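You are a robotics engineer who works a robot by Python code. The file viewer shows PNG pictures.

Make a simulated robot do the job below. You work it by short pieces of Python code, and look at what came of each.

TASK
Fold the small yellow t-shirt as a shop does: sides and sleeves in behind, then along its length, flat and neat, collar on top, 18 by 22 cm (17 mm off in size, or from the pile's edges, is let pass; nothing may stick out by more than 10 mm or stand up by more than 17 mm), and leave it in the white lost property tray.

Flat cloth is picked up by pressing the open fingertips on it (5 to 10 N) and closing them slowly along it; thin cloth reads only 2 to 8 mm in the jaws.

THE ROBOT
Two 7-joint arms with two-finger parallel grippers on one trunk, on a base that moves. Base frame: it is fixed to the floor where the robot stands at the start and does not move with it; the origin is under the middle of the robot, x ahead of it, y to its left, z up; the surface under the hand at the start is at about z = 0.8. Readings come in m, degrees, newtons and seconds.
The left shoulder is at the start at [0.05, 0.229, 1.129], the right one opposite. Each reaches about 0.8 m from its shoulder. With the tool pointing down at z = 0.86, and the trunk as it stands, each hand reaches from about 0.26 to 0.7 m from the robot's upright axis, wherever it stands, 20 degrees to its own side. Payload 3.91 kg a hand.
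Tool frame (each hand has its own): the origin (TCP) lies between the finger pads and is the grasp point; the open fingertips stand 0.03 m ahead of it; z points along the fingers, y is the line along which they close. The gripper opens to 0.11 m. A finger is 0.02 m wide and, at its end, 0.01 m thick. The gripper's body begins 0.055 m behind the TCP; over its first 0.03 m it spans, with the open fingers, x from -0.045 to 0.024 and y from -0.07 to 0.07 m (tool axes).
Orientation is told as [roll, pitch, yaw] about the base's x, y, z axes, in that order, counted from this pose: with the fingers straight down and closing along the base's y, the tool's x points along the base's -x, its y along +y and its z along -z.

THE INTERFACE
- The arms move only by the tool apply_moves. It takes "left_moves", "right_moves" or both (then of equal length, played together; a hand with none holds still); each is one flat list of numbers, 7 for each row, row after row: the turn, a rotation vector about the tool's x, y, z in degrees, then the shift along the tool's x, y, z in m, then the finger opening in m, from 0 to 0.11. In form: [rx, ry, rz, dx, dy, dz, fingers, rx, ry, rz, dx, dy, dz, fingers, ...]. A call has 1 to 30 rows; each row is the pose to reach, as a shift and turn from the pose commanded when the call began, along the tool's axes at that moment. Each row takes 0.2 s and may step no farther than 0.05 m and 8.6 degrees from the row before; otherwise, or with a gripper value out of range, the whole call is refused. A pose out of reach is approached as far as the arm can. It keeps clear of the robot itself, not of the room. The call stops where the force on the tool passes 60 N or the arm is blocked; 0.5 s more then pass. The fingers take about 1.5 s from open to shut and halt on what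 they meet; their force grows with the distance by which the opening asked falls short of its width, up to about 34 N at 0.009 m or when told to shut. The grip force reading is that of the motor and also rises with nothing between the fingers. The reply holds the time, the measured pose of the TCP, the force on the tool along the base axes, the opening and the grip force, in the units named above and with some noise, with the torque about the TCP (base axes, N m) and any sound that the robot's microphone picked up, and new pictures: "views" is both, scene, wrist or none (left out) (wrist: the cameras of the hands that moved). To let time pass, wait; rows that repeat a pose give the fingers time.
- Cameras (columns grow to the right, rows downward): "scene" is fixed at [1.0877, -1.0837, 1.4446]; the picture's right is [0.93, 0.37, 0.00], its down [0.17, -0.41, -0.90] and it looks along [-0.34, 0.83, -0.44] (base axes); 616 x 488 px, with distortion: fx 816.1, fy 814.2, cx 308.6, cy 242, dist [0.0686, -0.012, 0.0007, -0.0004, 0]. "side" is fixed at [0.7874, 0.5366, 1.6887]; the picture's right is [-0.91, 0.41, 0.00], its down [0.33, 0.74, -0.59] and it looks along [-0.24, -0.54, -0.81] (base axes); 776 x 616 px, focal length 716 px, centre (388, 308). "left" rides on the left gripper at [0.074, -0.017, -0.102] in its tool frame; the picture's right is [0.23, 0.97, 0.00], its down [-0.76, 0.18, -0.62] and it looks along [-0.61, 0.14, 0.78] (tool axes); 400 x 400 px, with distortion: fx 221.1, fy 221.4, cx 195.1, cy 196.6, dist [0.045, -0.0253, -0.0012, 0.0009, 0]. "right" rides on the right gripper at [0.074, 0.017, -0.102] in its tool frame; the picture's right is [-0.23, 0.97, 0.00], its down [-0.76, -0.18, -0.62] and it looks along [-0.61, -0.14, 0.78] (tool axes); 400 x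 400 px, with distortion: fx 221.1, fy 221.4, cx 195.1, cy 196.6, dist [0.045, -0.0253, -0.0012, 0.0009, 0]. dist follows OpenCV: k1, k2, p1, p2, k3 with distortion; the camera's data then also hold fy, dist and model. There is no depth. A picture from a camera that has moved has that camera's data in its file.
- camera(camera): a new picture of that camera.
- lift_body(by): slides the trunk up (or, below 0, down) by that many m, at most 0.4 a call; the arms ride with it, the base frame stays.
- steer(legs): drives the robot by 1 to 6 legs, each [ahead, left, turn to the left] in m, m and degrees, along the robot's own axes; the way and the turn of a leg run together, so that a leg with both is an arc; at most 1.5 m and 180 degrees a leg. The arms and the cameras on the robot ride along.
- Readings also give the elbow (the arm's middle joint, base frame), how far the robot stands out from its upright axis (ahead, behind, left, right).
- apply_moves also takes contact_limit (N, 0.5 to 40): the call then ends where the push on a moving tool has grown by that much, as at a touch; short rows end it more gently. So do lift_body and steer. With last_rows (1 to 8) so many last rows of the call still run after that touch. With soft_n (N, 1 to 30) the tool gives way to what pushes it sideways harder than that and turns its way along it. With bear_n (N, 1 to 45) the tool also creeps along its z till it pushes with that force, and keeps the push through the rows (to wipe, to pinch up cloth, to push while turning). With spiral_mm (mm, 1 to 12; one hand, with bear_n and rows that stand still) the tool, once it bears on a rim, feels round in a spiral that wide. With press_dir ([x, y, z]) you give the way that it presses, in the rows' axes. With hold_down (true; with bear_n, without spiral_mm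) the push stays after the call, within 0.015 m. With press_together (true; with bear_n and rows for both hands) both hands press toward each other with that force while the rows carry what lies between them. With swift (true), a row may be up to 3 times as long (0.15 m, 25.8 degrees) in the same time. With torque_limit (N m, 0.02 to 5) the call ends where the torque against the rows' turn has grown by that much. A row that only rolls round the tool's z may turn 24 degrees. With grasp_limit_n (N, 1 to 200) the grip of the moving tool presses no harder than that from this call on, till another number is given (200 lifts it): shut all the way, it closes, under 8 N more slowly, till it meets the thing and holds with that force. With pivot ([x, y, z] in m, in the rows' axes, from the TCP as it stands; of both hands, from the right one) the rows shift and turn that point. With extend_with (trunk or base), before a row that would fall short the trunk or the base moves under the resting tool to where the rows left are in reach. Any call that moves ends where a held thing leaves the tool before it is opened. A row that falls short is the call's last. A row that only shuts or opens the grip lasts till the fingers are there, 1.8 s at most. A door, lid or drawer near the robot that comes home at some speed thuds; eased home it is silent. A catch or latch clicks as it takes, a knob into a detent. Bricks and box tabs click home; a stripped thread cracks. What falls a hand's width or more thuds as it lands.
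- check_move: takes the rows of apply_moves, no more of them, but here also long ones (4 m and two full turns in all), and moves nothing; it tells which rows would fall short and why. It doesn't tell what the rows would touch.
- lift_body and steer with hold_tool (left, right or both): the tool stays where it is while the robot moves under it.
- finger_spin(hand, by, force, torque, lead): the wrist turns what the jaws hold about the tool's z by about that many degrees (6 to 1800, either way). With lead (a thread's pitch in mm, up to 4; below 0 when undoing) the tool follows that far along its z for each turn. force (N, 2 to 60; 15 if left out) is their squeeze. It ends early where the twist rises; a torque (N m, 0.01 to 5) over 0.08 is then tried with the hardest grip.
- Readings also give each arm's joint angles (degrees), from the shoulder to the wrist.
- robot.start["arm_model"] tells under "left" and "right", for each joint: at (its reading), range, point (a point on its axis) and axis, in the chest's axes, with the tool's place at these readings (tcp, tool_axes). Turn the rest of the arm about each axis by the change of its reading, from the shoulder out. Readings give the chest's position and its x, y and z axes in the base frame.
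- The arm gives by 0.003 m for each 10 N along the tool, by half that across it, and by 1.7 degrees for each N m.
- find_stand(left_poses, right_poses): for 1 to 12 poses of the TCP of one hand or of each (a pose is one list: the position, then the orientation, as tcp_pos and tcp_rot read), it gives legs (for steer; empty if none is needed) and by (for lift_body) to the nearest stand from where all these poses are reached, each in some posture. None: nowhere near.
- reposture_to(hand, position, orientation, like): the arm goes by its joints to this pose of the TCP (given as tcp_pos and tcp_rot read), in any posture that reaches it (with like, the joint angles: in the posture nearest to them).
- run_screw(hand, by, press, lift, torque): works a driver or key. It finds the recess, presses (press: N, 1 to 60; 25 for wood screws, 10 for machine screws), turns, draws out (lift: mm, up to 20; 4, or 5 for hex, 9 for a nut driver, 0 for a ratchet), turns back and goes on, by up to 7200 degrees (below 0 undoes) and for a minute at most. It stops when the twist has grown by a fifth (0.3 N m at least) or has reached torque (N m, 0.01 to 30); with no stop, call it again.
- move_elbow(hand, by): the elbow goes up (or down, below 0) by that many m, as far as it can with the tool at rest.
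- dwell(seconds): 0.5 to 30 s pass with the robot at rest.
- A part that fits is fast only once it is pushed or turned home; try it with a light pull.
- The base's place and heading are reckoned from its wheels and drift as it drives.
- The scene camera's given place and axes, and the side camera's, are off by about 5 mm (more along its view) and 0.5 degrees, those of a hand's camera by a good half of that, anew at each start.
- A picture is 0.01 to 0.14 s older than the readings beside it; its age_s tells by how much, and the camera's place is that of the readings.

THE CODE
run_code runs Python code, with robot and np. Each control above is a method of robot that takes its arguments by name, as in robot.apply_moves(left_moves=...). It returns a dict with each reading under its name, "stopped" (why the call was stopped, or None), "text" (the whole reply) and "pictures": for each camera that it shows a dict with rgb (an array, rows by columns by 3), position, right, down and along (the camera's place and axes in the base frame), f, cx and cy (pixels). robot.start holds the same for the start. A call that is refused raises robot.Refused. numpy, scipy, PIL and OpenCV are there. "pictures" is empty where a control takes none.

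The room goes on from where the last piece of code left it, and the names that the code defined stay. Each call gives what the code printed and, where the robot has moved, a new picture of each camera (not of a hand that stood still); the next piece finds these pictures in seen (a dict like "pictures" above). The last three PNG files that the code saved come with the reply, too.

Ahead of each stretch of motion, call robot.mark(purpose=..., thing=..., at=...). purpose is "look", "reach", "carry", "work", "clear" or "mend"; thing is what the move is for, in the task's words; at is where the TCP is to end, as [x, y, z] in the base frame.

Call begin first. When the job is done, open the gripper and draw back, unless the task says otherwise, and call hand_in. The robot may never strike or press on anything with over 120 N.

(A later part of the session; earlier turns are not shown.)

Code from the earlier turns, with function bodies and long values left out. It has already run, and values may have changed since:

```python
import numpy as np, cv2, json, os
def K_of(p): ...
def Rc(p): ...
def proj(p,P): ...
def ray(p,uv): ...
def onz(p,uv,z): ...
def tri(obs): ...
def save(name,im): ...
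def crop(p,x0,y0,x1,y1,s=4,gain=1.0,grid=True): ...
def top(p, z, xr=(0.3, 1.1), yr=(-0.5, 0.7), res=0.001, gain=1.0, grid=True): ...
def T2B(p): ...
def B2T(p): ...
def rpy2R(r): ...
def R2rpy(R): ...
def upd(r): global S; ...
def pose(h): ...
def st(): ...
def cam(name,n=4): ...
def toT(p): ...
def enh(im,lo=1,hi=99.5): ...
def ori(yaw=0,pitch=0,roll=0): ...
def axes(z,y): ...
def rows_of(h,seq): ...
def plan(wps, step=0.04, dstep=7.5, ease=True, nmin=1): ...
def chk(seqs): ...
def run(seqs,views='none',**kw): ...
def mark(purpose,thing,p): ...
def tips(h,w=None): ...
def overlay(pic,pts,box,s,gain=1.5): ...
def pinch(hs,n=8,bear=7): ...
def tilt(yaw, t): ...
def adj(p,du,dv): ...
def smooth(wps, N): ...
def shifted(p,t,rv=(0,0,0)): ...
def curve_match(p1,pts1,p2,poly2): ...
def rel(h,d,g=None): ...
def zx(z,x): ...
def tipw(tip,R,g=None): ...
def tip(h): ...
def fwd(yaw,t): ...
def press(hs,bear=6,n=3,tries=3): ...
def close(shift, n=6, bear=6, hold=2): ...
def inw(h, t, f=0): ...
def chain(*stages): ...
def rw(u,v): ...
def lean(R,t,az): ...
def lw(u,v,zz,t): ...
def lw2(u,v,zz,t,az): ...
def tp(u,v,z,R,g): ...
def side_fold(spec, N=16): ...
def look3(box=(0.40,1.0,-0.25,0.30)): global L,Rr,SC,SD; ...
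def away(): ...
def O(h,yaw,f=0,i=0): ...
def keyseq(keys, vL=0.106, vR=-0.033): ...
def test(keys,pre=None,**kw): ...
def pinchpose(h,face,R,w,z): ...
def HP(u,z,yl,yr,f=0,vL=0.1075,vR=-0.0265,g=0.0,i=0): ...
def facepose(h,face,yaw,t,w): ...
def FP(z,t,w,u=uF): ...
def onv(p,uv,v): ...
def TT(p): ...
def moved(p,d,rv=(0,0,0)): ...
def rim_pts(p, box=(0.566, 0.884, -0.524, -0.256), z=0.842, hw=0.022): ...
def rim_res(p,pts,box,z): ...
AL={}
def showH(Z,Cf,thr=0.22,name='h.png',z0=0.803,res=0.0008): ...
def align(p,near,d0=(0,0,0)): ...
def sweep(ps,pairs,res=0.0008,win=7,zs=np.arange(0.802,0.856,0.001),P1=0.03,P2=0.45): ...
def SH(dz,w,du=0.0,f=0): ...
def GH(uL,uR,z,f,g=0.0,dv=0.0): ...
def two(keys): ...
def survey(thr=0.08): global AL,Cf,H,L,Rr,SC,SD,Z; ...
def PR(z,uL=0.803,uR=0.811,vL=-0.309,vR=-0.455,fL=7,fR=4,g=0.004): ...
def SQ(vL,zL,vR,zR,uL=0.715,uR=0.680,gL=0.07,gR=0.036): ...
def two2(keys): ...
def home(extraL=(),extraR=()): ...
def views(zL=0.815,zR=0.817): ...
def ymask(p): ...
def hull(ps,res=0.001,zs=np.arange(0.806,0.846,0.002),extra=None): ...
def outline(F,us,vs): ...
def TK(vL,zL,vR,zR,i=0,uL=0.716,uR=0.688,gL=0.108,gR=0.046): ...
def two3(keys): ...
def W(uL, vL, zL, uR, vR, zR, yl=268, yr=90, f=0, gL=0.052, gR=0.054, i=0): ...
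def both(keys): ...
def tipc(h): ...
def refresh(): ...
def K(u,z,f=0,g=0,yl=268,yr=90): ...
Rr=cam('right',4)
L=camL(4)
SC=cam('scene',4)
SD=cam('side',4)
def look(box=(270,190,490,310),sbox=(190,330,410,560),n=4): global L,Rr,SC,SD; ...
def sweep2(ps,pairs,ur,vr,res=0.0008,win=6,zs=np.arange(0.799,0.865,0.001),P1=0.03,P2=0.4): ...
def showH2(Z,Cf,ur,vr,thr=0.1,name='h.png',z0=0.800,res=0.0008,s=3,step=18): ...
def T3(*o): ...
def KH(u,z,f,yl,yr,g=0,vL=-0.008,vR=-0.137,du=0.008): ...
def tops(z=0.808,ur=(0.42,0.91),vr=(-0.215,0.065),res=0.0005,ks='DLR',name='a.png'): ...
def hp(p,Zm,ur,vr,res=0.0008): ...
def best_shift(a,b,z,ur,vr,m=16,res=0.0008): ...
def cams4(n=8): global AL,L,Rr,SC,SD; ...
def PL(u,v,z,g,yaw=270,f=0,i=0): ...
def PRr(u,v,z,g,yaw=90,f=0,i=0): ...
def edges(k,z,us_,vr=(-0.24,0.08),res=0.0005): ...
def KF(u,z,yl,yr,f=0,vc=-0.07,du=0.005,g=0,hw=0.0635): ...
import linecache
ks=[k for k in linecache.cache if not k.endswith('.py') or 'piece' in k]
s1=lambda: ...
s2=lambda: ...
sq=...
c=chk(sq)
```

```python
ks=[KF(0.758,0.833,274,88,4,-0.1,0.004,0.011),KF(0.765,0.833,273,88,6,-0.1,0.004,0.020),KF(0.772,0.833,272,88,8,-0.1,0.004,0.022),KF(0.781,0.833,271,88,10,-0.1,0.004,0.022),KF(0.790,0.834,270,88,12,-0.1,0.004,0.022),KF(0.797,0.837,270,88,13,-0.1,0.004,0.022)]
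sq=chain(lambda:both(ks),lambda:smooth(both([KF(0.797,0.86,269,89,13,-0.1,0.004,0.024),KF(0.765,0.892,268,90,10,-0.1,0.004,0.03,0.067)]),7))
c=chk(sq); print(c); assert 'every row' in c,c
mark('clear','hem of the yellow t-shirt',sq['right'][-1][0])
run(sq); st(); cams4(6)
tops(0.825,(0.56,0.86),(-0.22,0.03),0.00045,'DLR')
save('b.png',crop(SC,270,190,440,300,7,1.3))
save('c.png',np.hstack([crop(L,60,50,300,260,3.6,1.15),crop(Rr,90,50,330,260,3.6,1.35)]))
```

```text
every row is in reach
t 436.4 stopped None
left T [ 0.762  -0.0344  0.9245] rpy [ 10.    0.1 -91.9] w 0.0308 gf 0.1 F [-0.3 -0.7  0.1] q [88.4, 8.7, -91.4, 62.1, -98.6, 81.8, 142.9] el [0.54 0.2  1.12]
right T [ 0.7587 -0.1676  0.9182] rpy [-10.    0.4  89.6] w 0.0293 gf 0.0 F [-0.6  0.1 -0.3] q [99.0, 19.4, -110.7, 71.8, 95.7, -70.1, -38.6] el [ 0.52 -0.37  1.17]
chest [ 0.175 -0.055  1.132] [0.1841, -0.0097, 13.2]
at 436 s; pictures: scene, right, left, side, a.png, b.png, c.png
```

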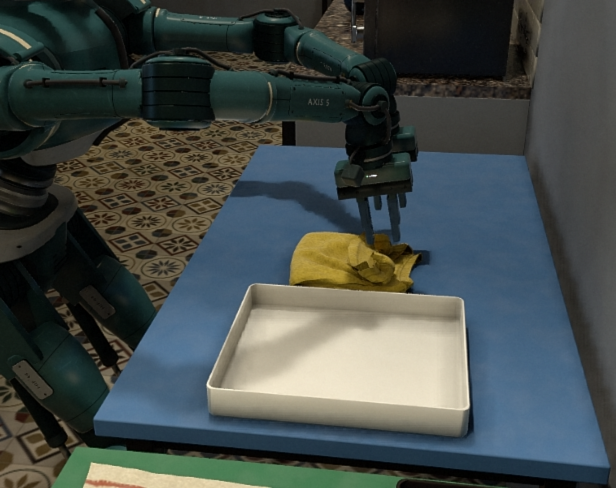

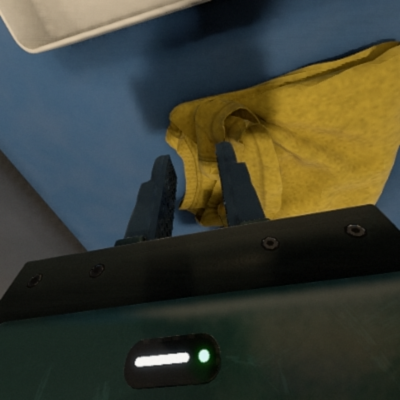

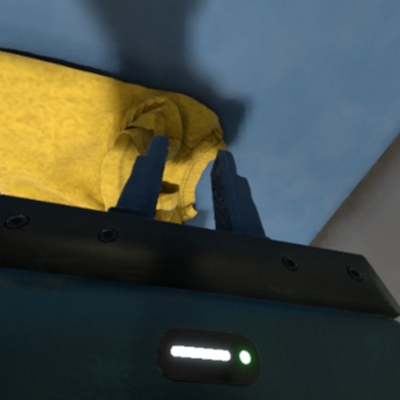

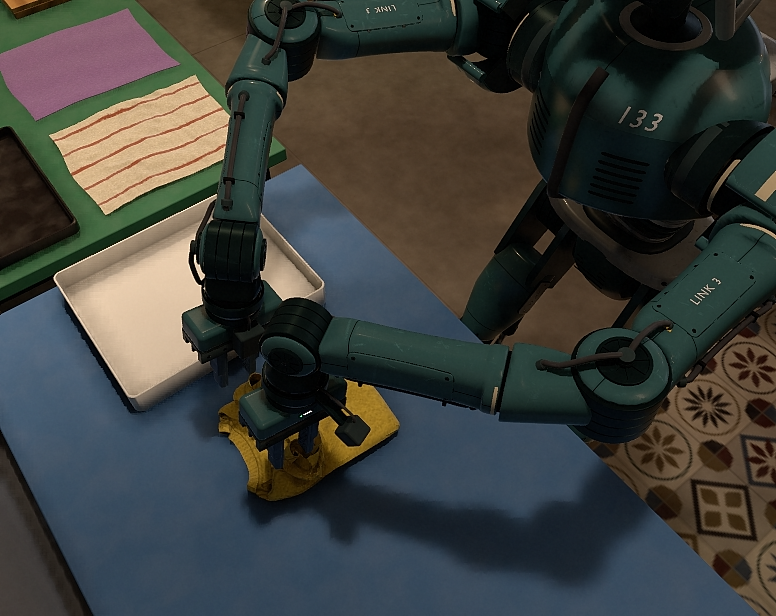

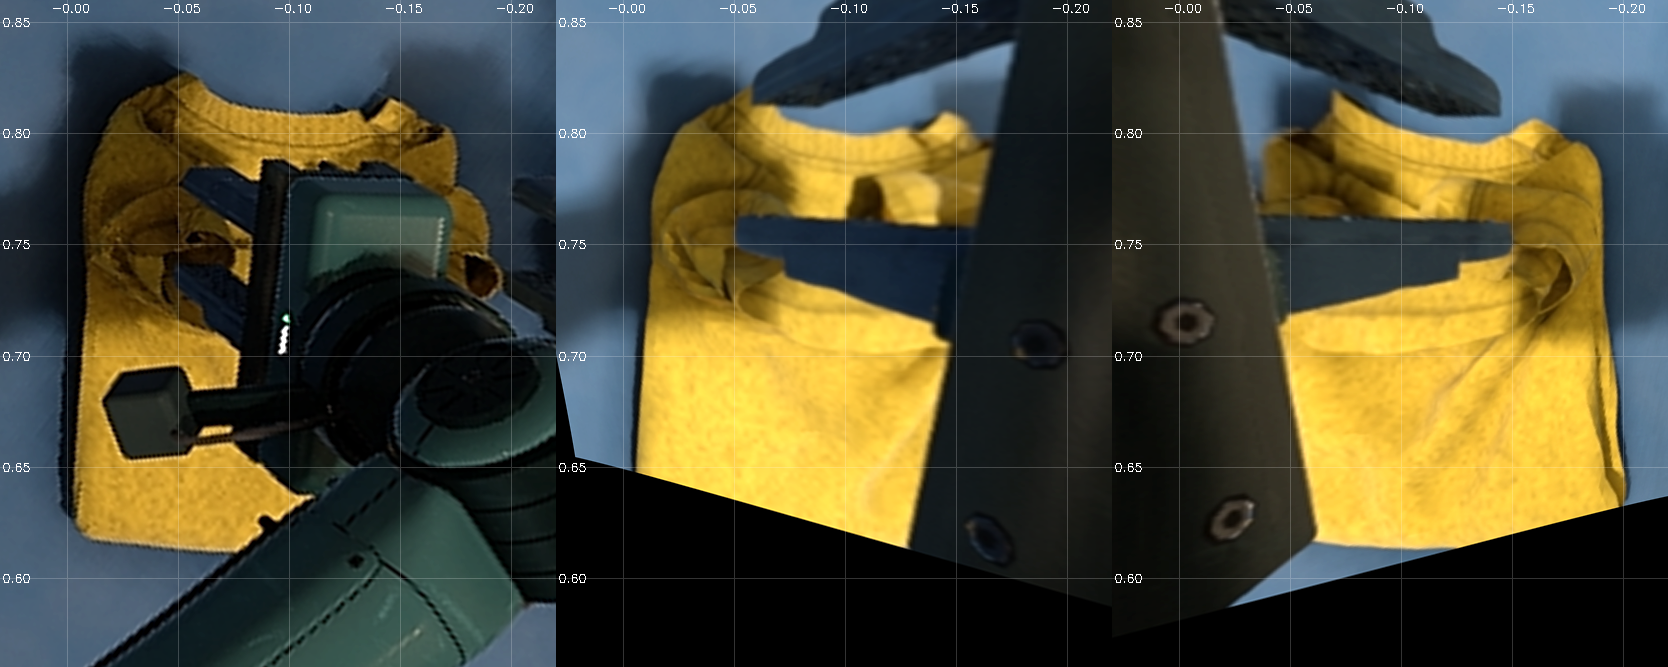

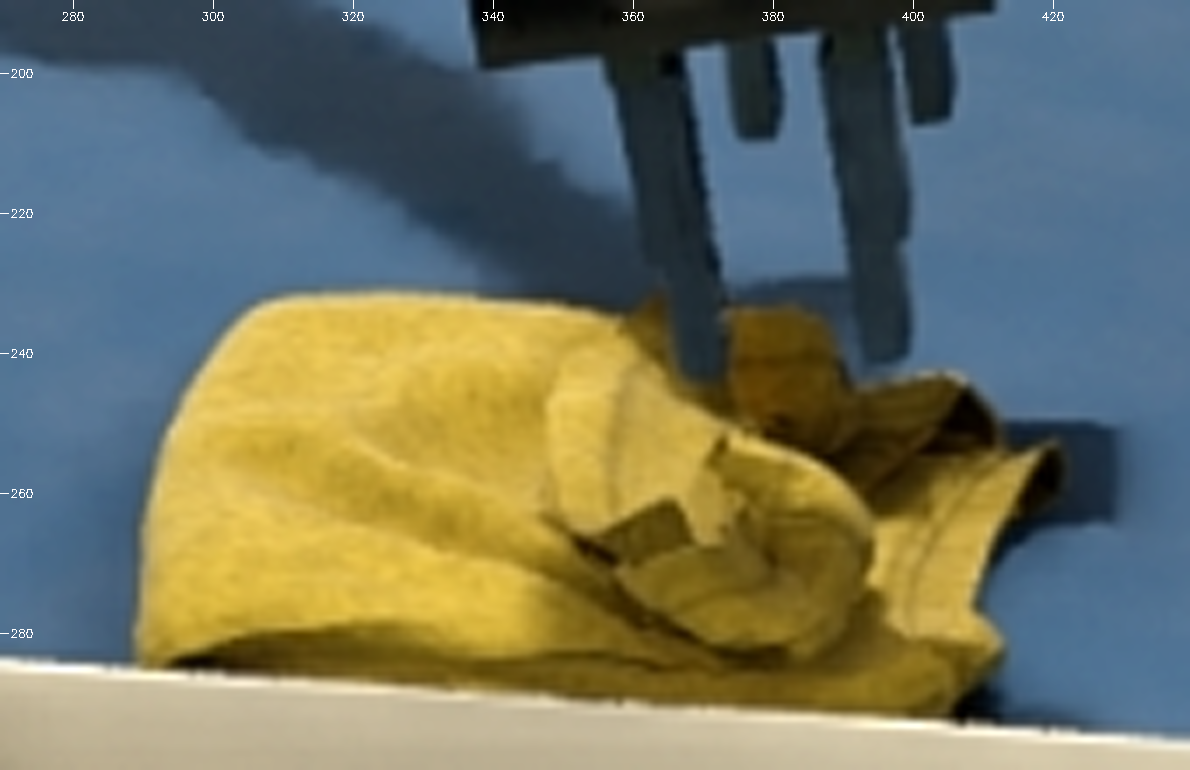

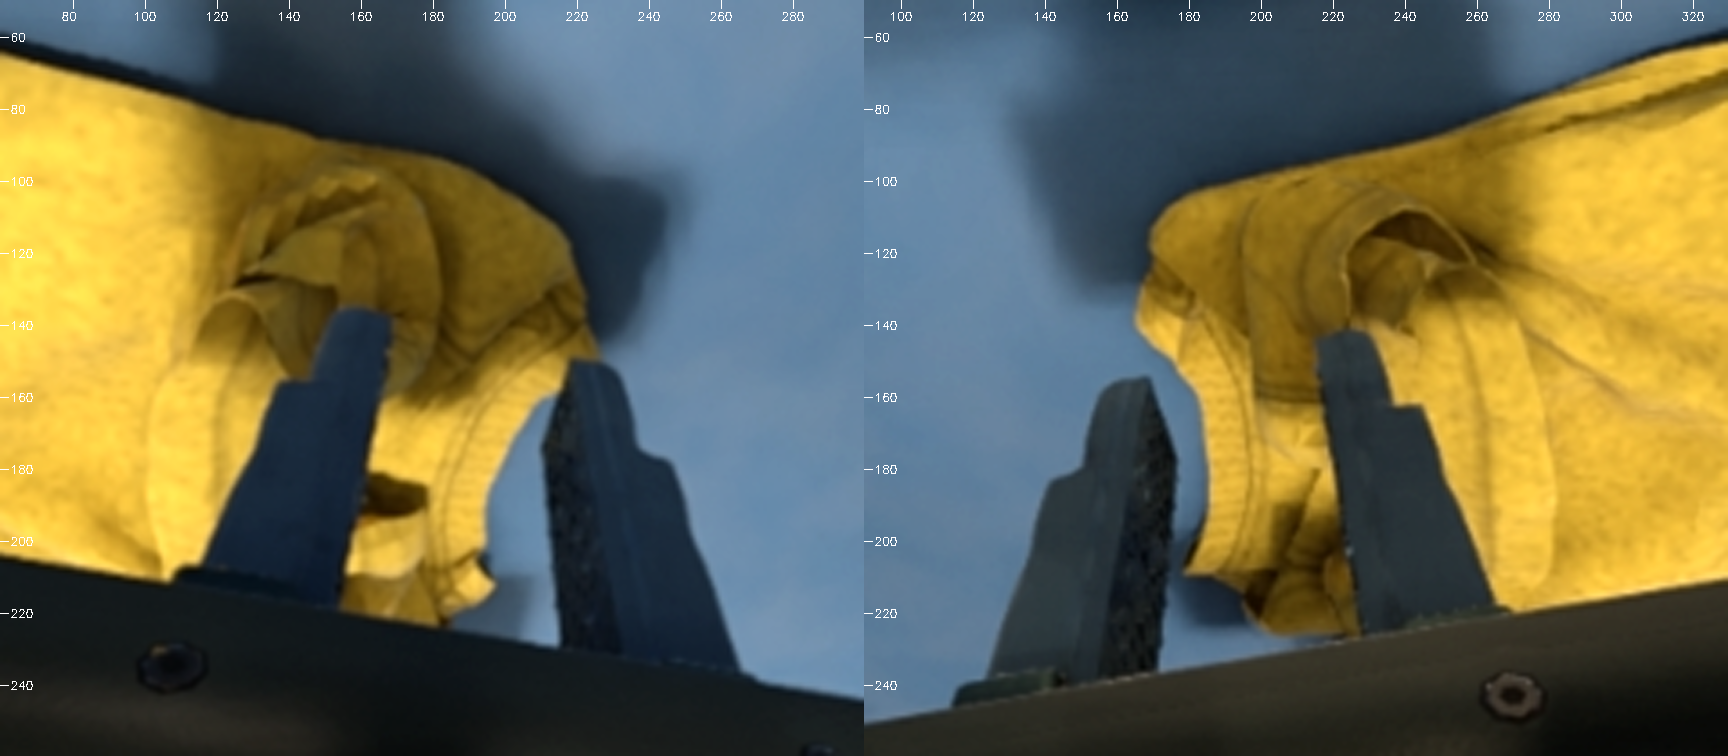

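```python
def NF(uN,zN,w,f,vL=-0.046,vR=-0.158,yl=269,yr=89,i=3,duL=0.003):
    # near finger's inner tip edge at (uN,zN); jaws open w toward +u
    a=np.radians(f); u=uN+w/2*np.cos(a); z=zN+w/2*np.sin(a)
    return PL(u+duL,vL,z,w,yl,f,i),PRr(u,vR,z,w,yr,f,i)
s1=lambda: smooth(both([NF(0.715,0.888,0.015,9,-0.040,-0.162,i=1),NF(0.686,0.865,0.005,8),NF(0.684,0.835,0.004,8),NF(0.685,0.812,0.004,8)]),11)
s2=lambda: both([NF(0.685,0.806,w,8) for w in np.linspace(0.014,0.108,10)])
c=chk(chain(s1,s2)); print(c); assert 'every row' in c,c
mark('reach','turned-back hem of the yellow t-shirt',(0.685,-0.158,0.836))
run(s1()); press(['left','right'],4,3); st(); cams4(4)
save('b.png',crop(SC,270,190,440,300,7,1.3))
save('c.png',np.hstack([crop(L,80,50,320,240,3.6,1.15),crop(Rr,70,50,310,240,3.6,1.35)]))
print(tipc('left').round(4),tipc('right').round(4))
```

```text
every row is in reach
press {'left': (np.float64(0.8466), array([ 0.5, -0.4,  3.6])), 'right': (np.float64(0.8384), array([ 0. , -0.3,  3.2]))}
t 440.1 stopped None
left T [ 0.6864 -0.0471  0.8466] rpy [  8.   -3.  -91.2] w 0.0035 gf 0.1 F [ 0.5 -0.4  3.6] q [80.5, 14.6, -94.6, 80.5, -104.3, 75.7, 157.7] el [0.53 0.23 1.08]
right T [ 0.6827 -0.1605  0.8384] rpy [-7.9 -2.8 89.1] w 0.0039 gf 0.0 F [ 0.  -0.3  3.2] q [93.4, 25.5, -114.4, 89.4, 87.1, -61.2, -24.1] el [ 0.51 -0.4   1.14]
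chest [ 0.175 -0.055  1.133] [0.1841, -0.0097, 13.2]
[ 0.6905 -0.0487  0.8169] [ 0.6869 -0.1591  0.8087]
at 441 s; pictures: scene, right, left, side, b.png, c.png
```

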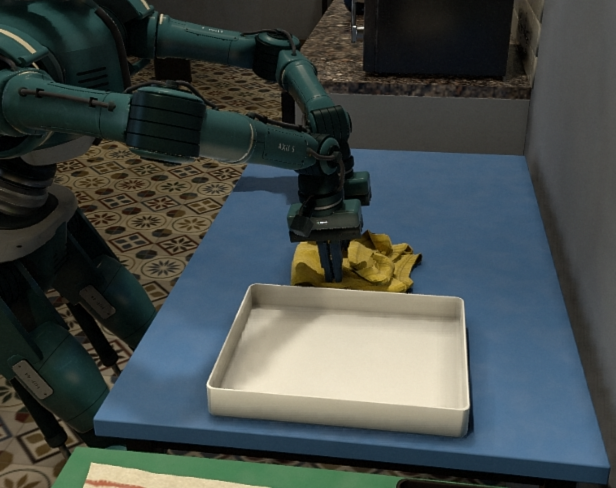

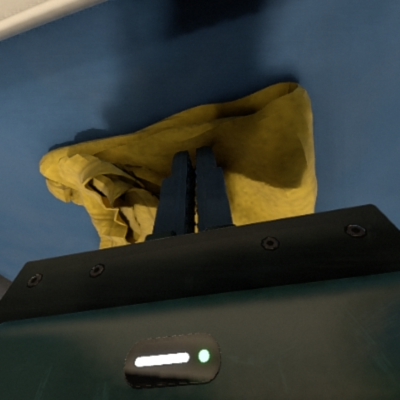

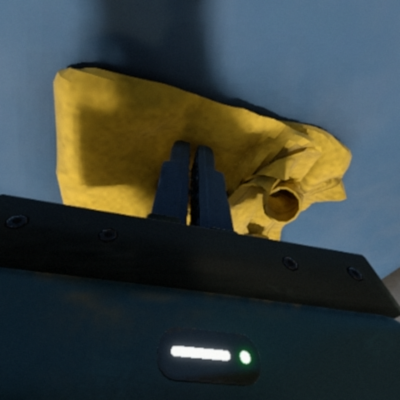

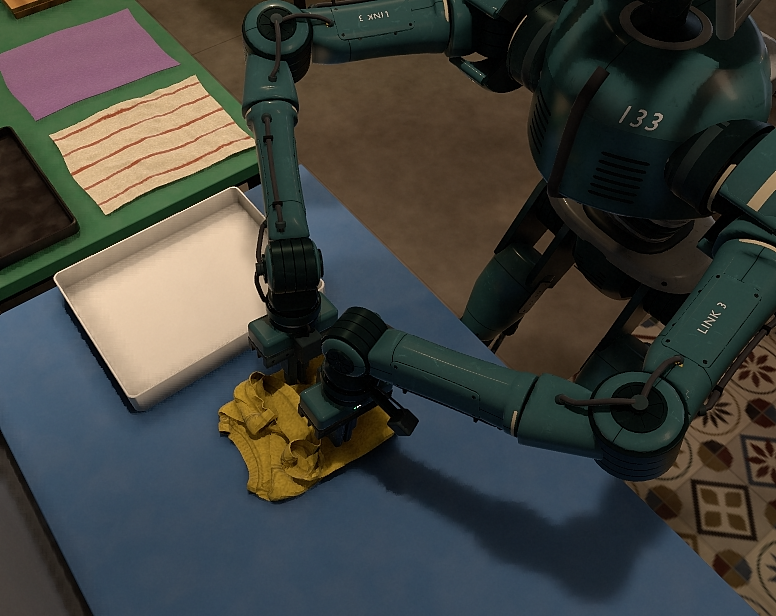

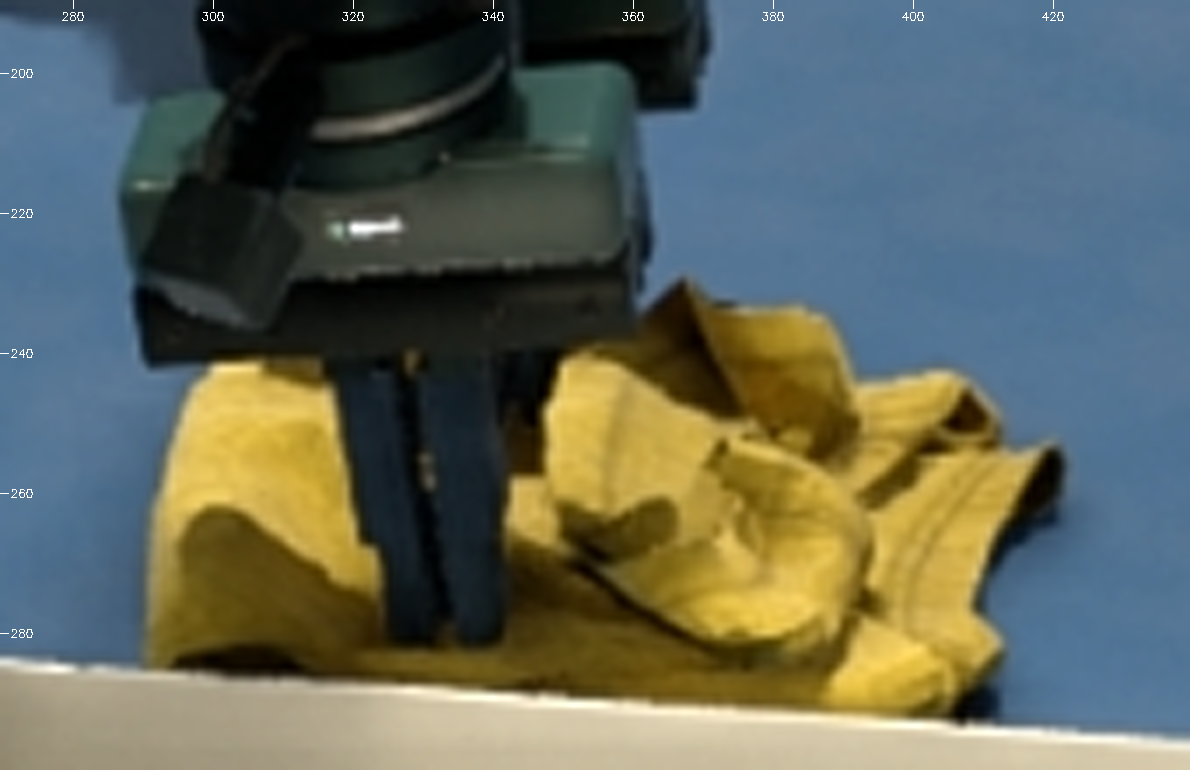

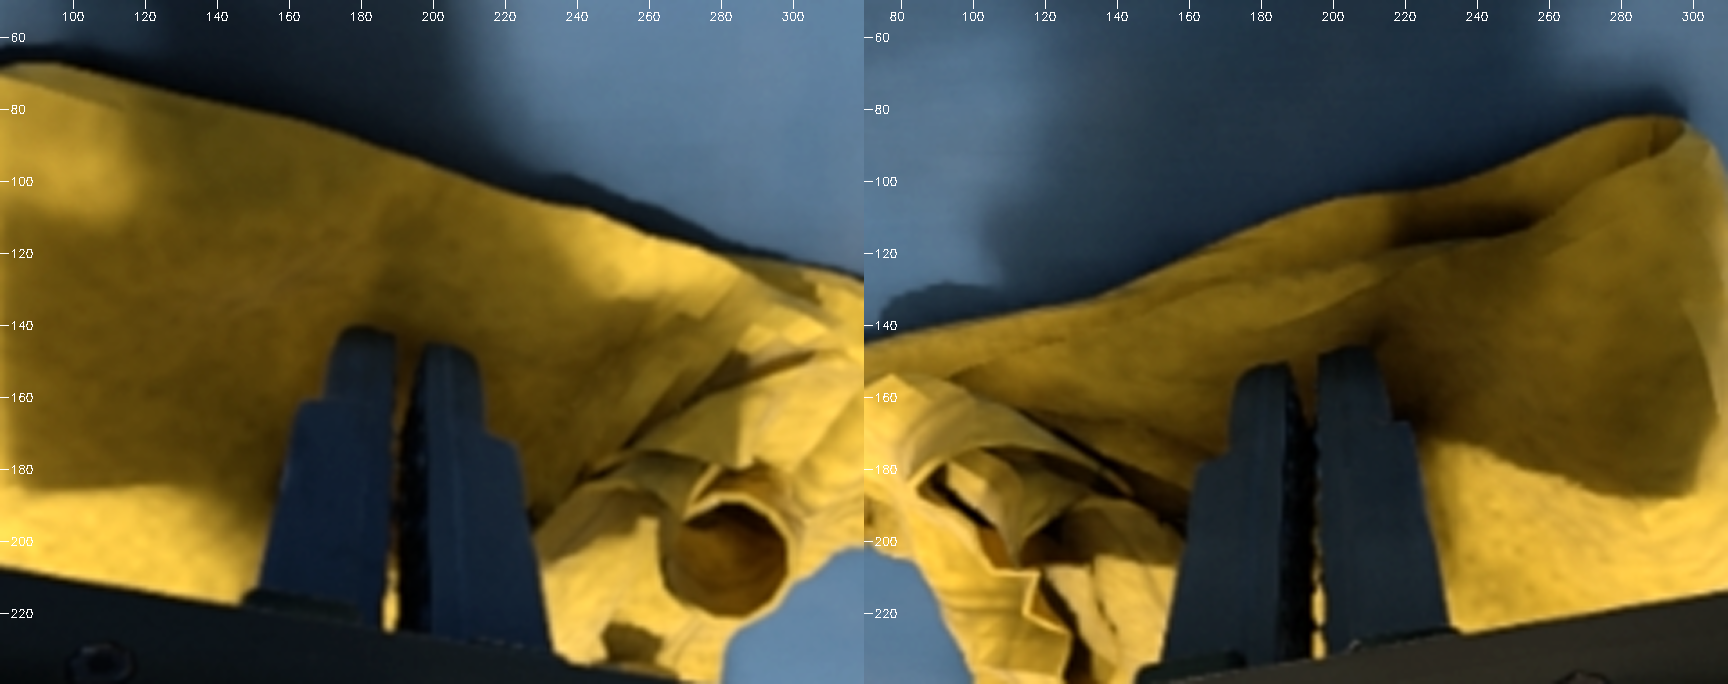

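```python
cams4(10)
save('a.png',crop(SD,205,350,365,515,7,1.35))
save('b.png',top(AL['D'],0.83,(0.66,0.85),(-0.21,0.01),0.00022,1.35))
```

```text
at 441 s; pictures: a.png, b.png
```

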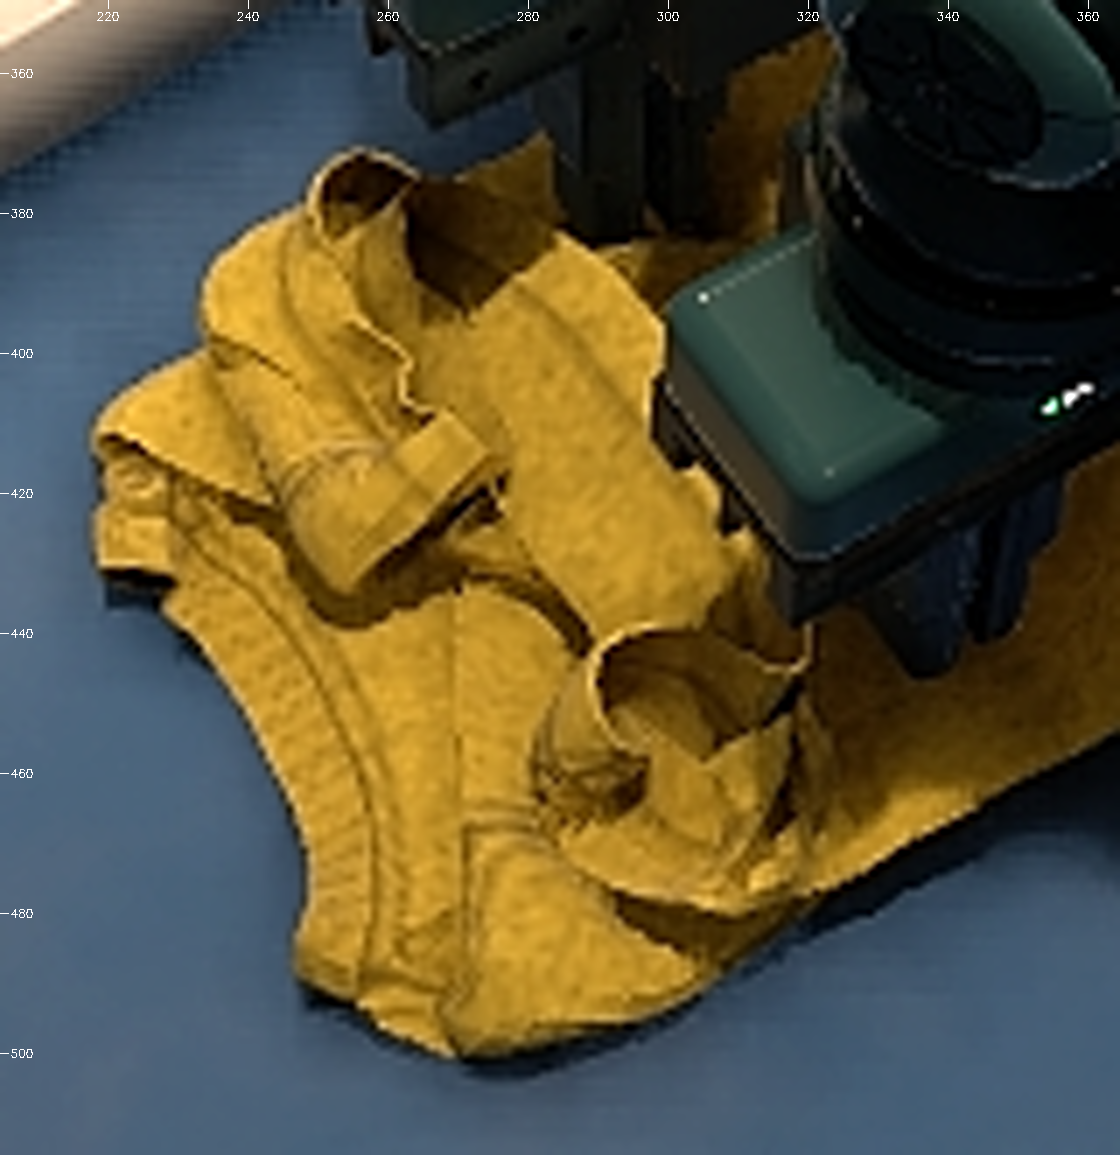

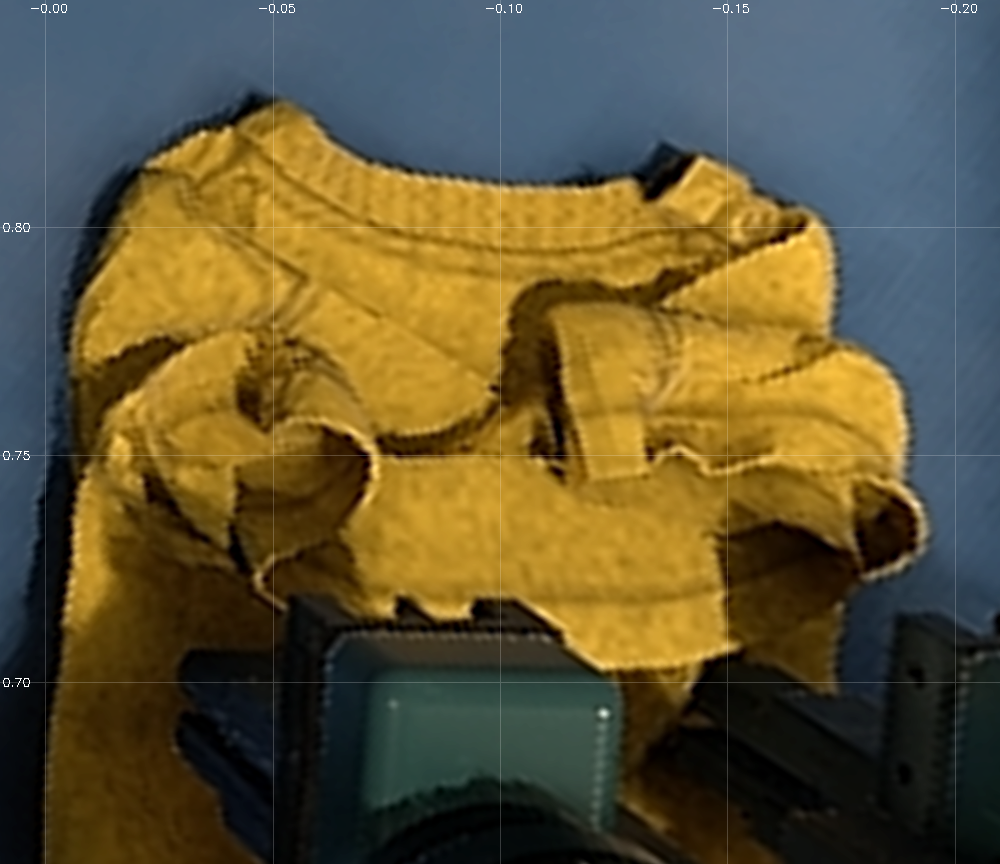

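```python
zL=tipc('left')[2]-0.0055; zR=tipc('right')[2]
ws=np.linspace(0.014,0.108,11)
sq={'left':[NF(0.685,zL,w,7)[0] for w in ws],'right':[NF(0.685,zR,w,7)[1] for w in ws]}
mark('work','turned-back hem of the yellow t-shirt',sq['right'][-1][0])
run(sq,bear_n=4); st(); cams4(8)
save('a.png',crop(SD,195,350,355,515,6,1.35))
save('b.png',crop(SC,280,210,440,300,7,1.3))
save('c.png',np.hstack([crop(L,80,50,340,240,3.4,1.15),crop(Rr,50,50,310,240,3.4,1.35)]))
```

```text
t 444.1 stopped None
left T [ 0.7375 -0.0462  0.8521] rpy [  6.7  -3.  -91. ] w 0.1076 gf 0.7 F [-0.9 -0.5  4. ] q [80.7, 8.8, -92.5, 63.3, -100.3, 76.2, 145.7] el [0.53 0.2  1.08]
right T [ 0.7349 -0.1587  0.8439] rpy [-6.2 -3.3 89.4] w 0.1057 gf 0.0 F [-1.8 -0.2  2.4] q [90.3, 20.2, -110.2, 72.6, 93.5, -64.6, -37.4] el [ 0.52 -0.38  1.13]
chest [ 0.174 -0.055  1.133] [0.184, -0.0097, 13.2]
at 444 s; pictures: scene, right, left, side, a.png, b.png, c.png
```

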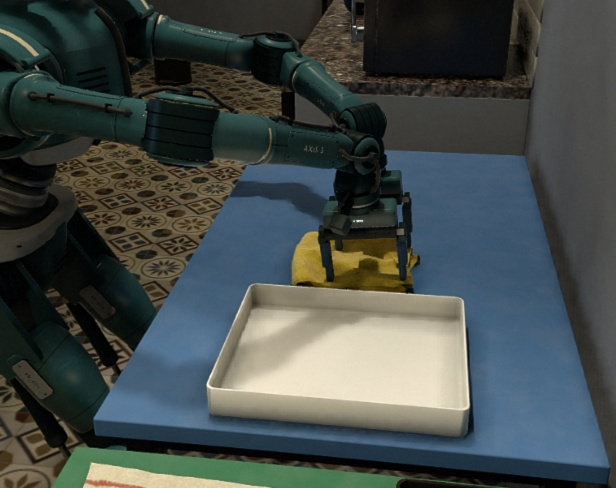

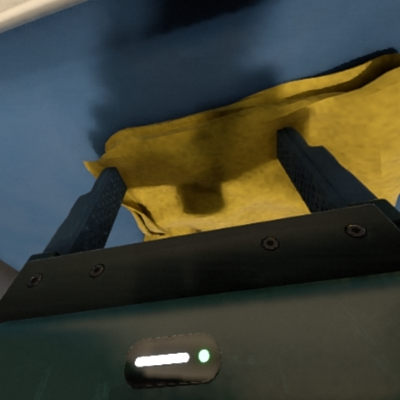

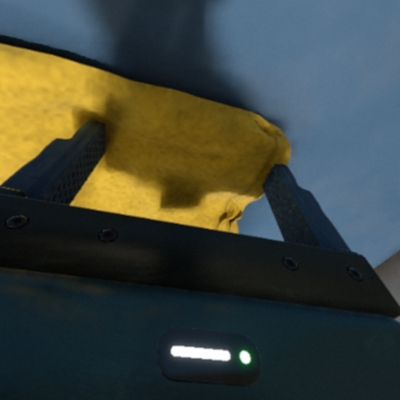

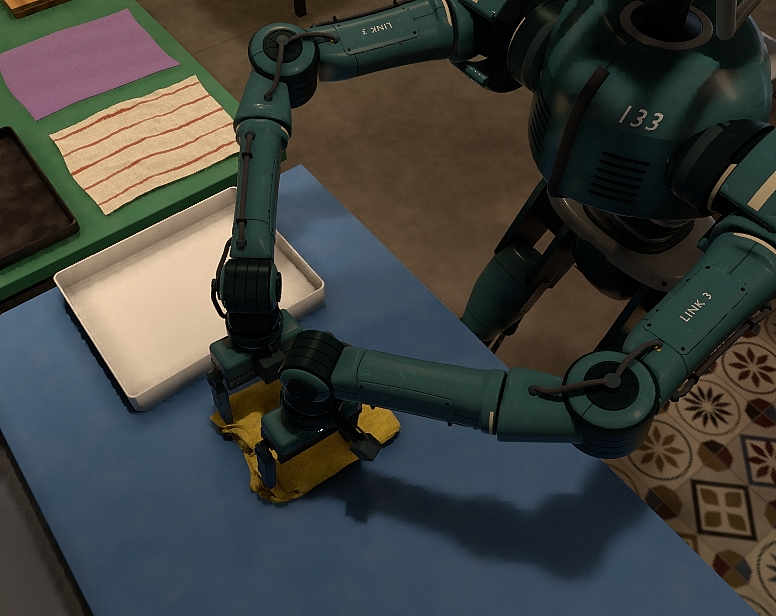

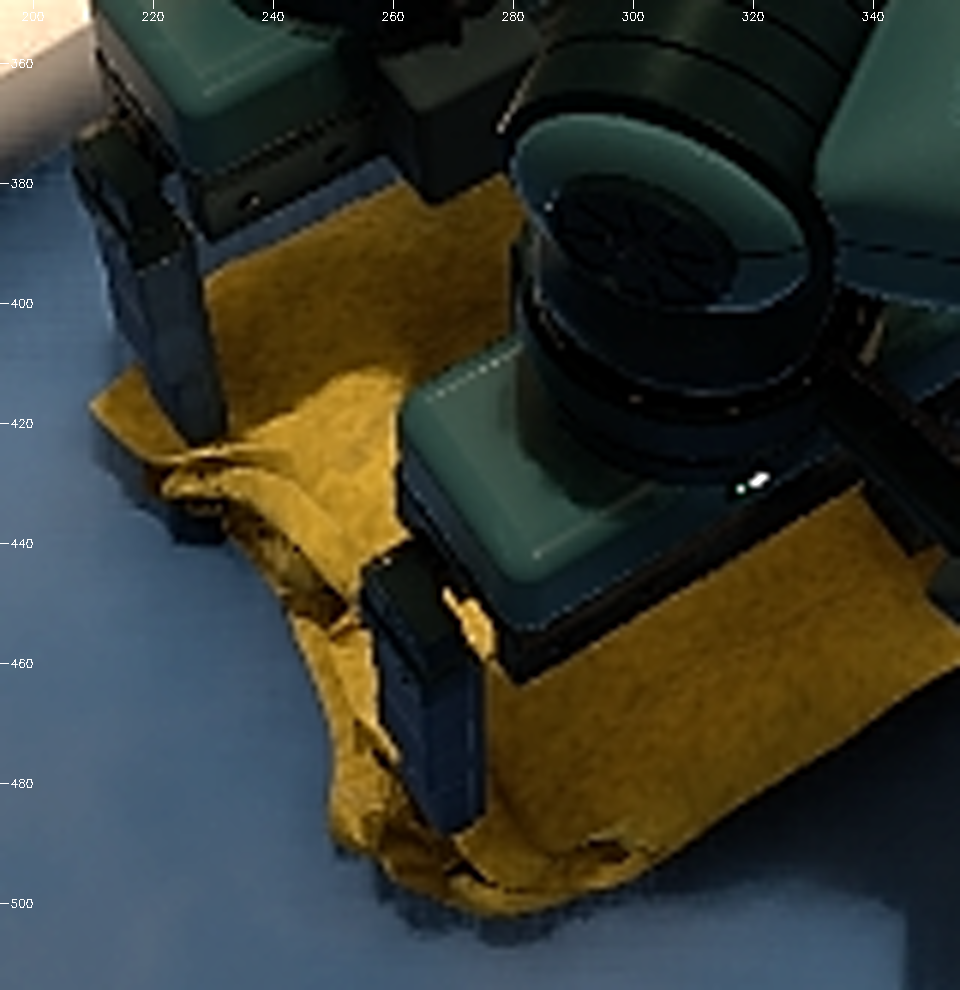

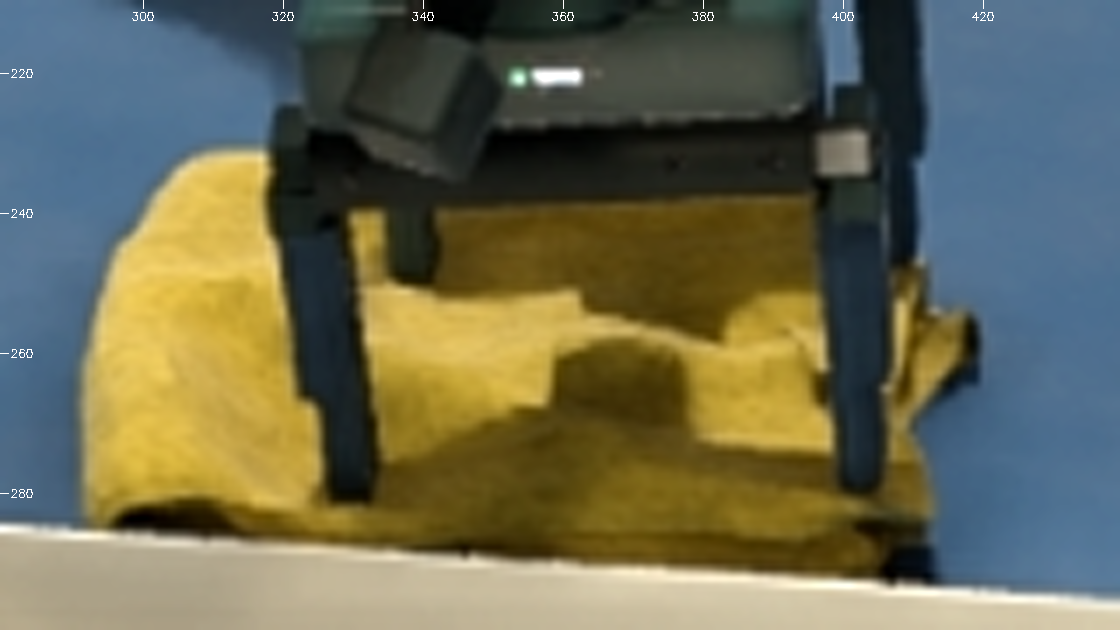

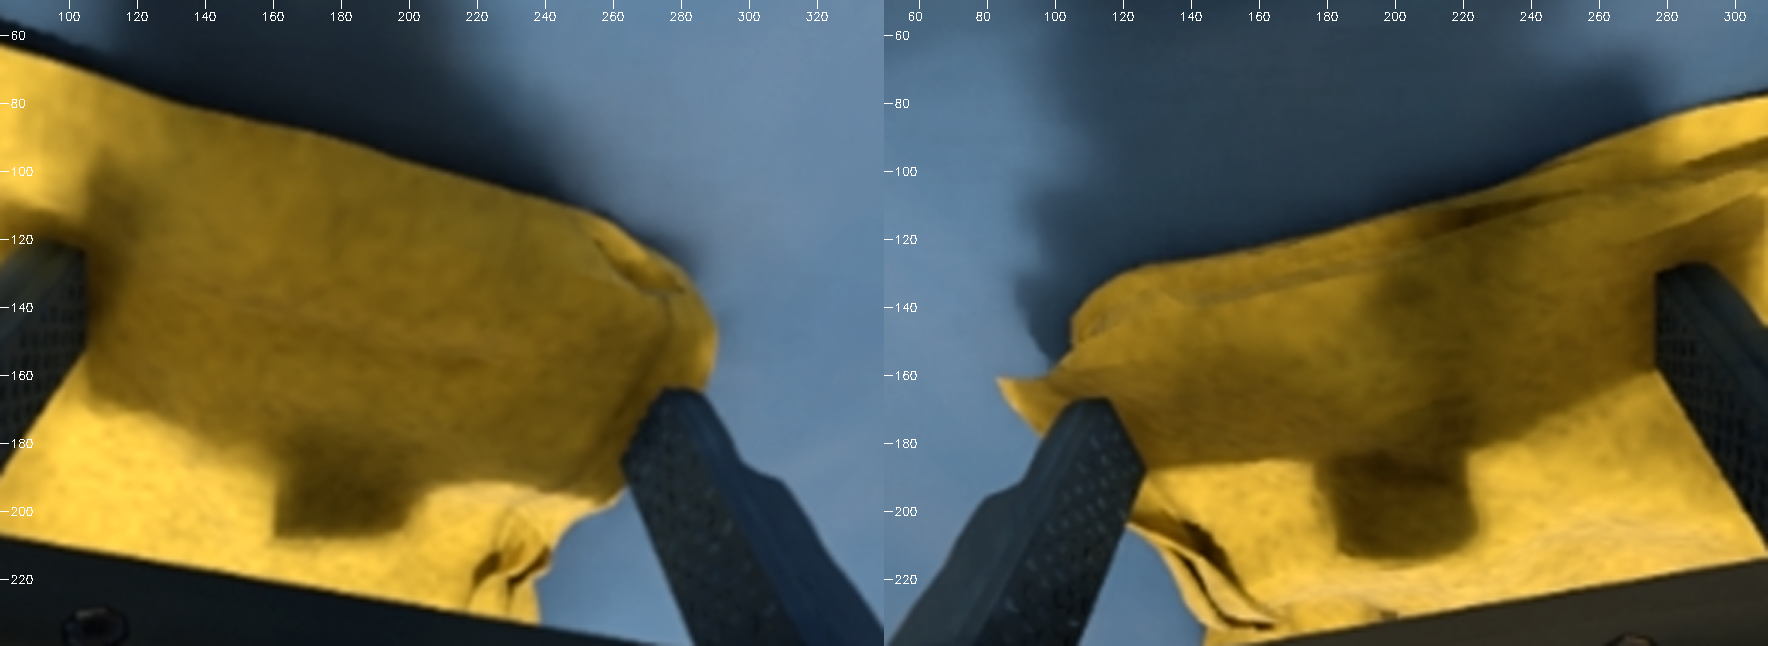

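```python
sq=smooth(both([NF(0.686,0.84,0.108,7),NF(0.690,0.895,0.10,6,-0.036,-0.166,i=1)]),8)
c=chk(sq); assert 'every row' in c,c
mark('clear','hem of the yellow t-shirt',sq['right'][-1][0])
run(sq); st(); cams4(8)
tops(0.82,(0.59,0.85),(-0.215,0.02),0.0004,'DLR')
save('b.png',crop(SC,280,210,440,300,7,1.3))
save('c.png',np.hstack([crop(L,60,50,300,240,3.6,1.15),crop(Rr,90,50,330,240,3.6,1.35)]))
```

```text
t 446.3 stopped None
left T [ 0.7402 -0.039   0.9348] rpy [  6.5  -0.9 -91.3] w 0.1018 gf 0.0 F [ 0.1 -0.8  0.3] q [88.7, 9.8, -89.4, 65.7, -96.2, 85.4, 145.4] el [0.54 0.2  1.12]
right T [ 0.7363 -0.167   0.9286] rpy [-6.8 -1.1 89.4] w 0.1002 gf 0.1 F [-0.5  0.1 -0.1] q [99.5, 22.1, -108.0, 76.2, 97.4, -73.3, -37.3] el [ 0.51 -0.39  1.17]
chest [ 0.175 -0.055  1.131] [0.1841, -0.0097, 13.2]
at 446 s; pictures: scene, right, left, side, a.png, b.png, c.png
```

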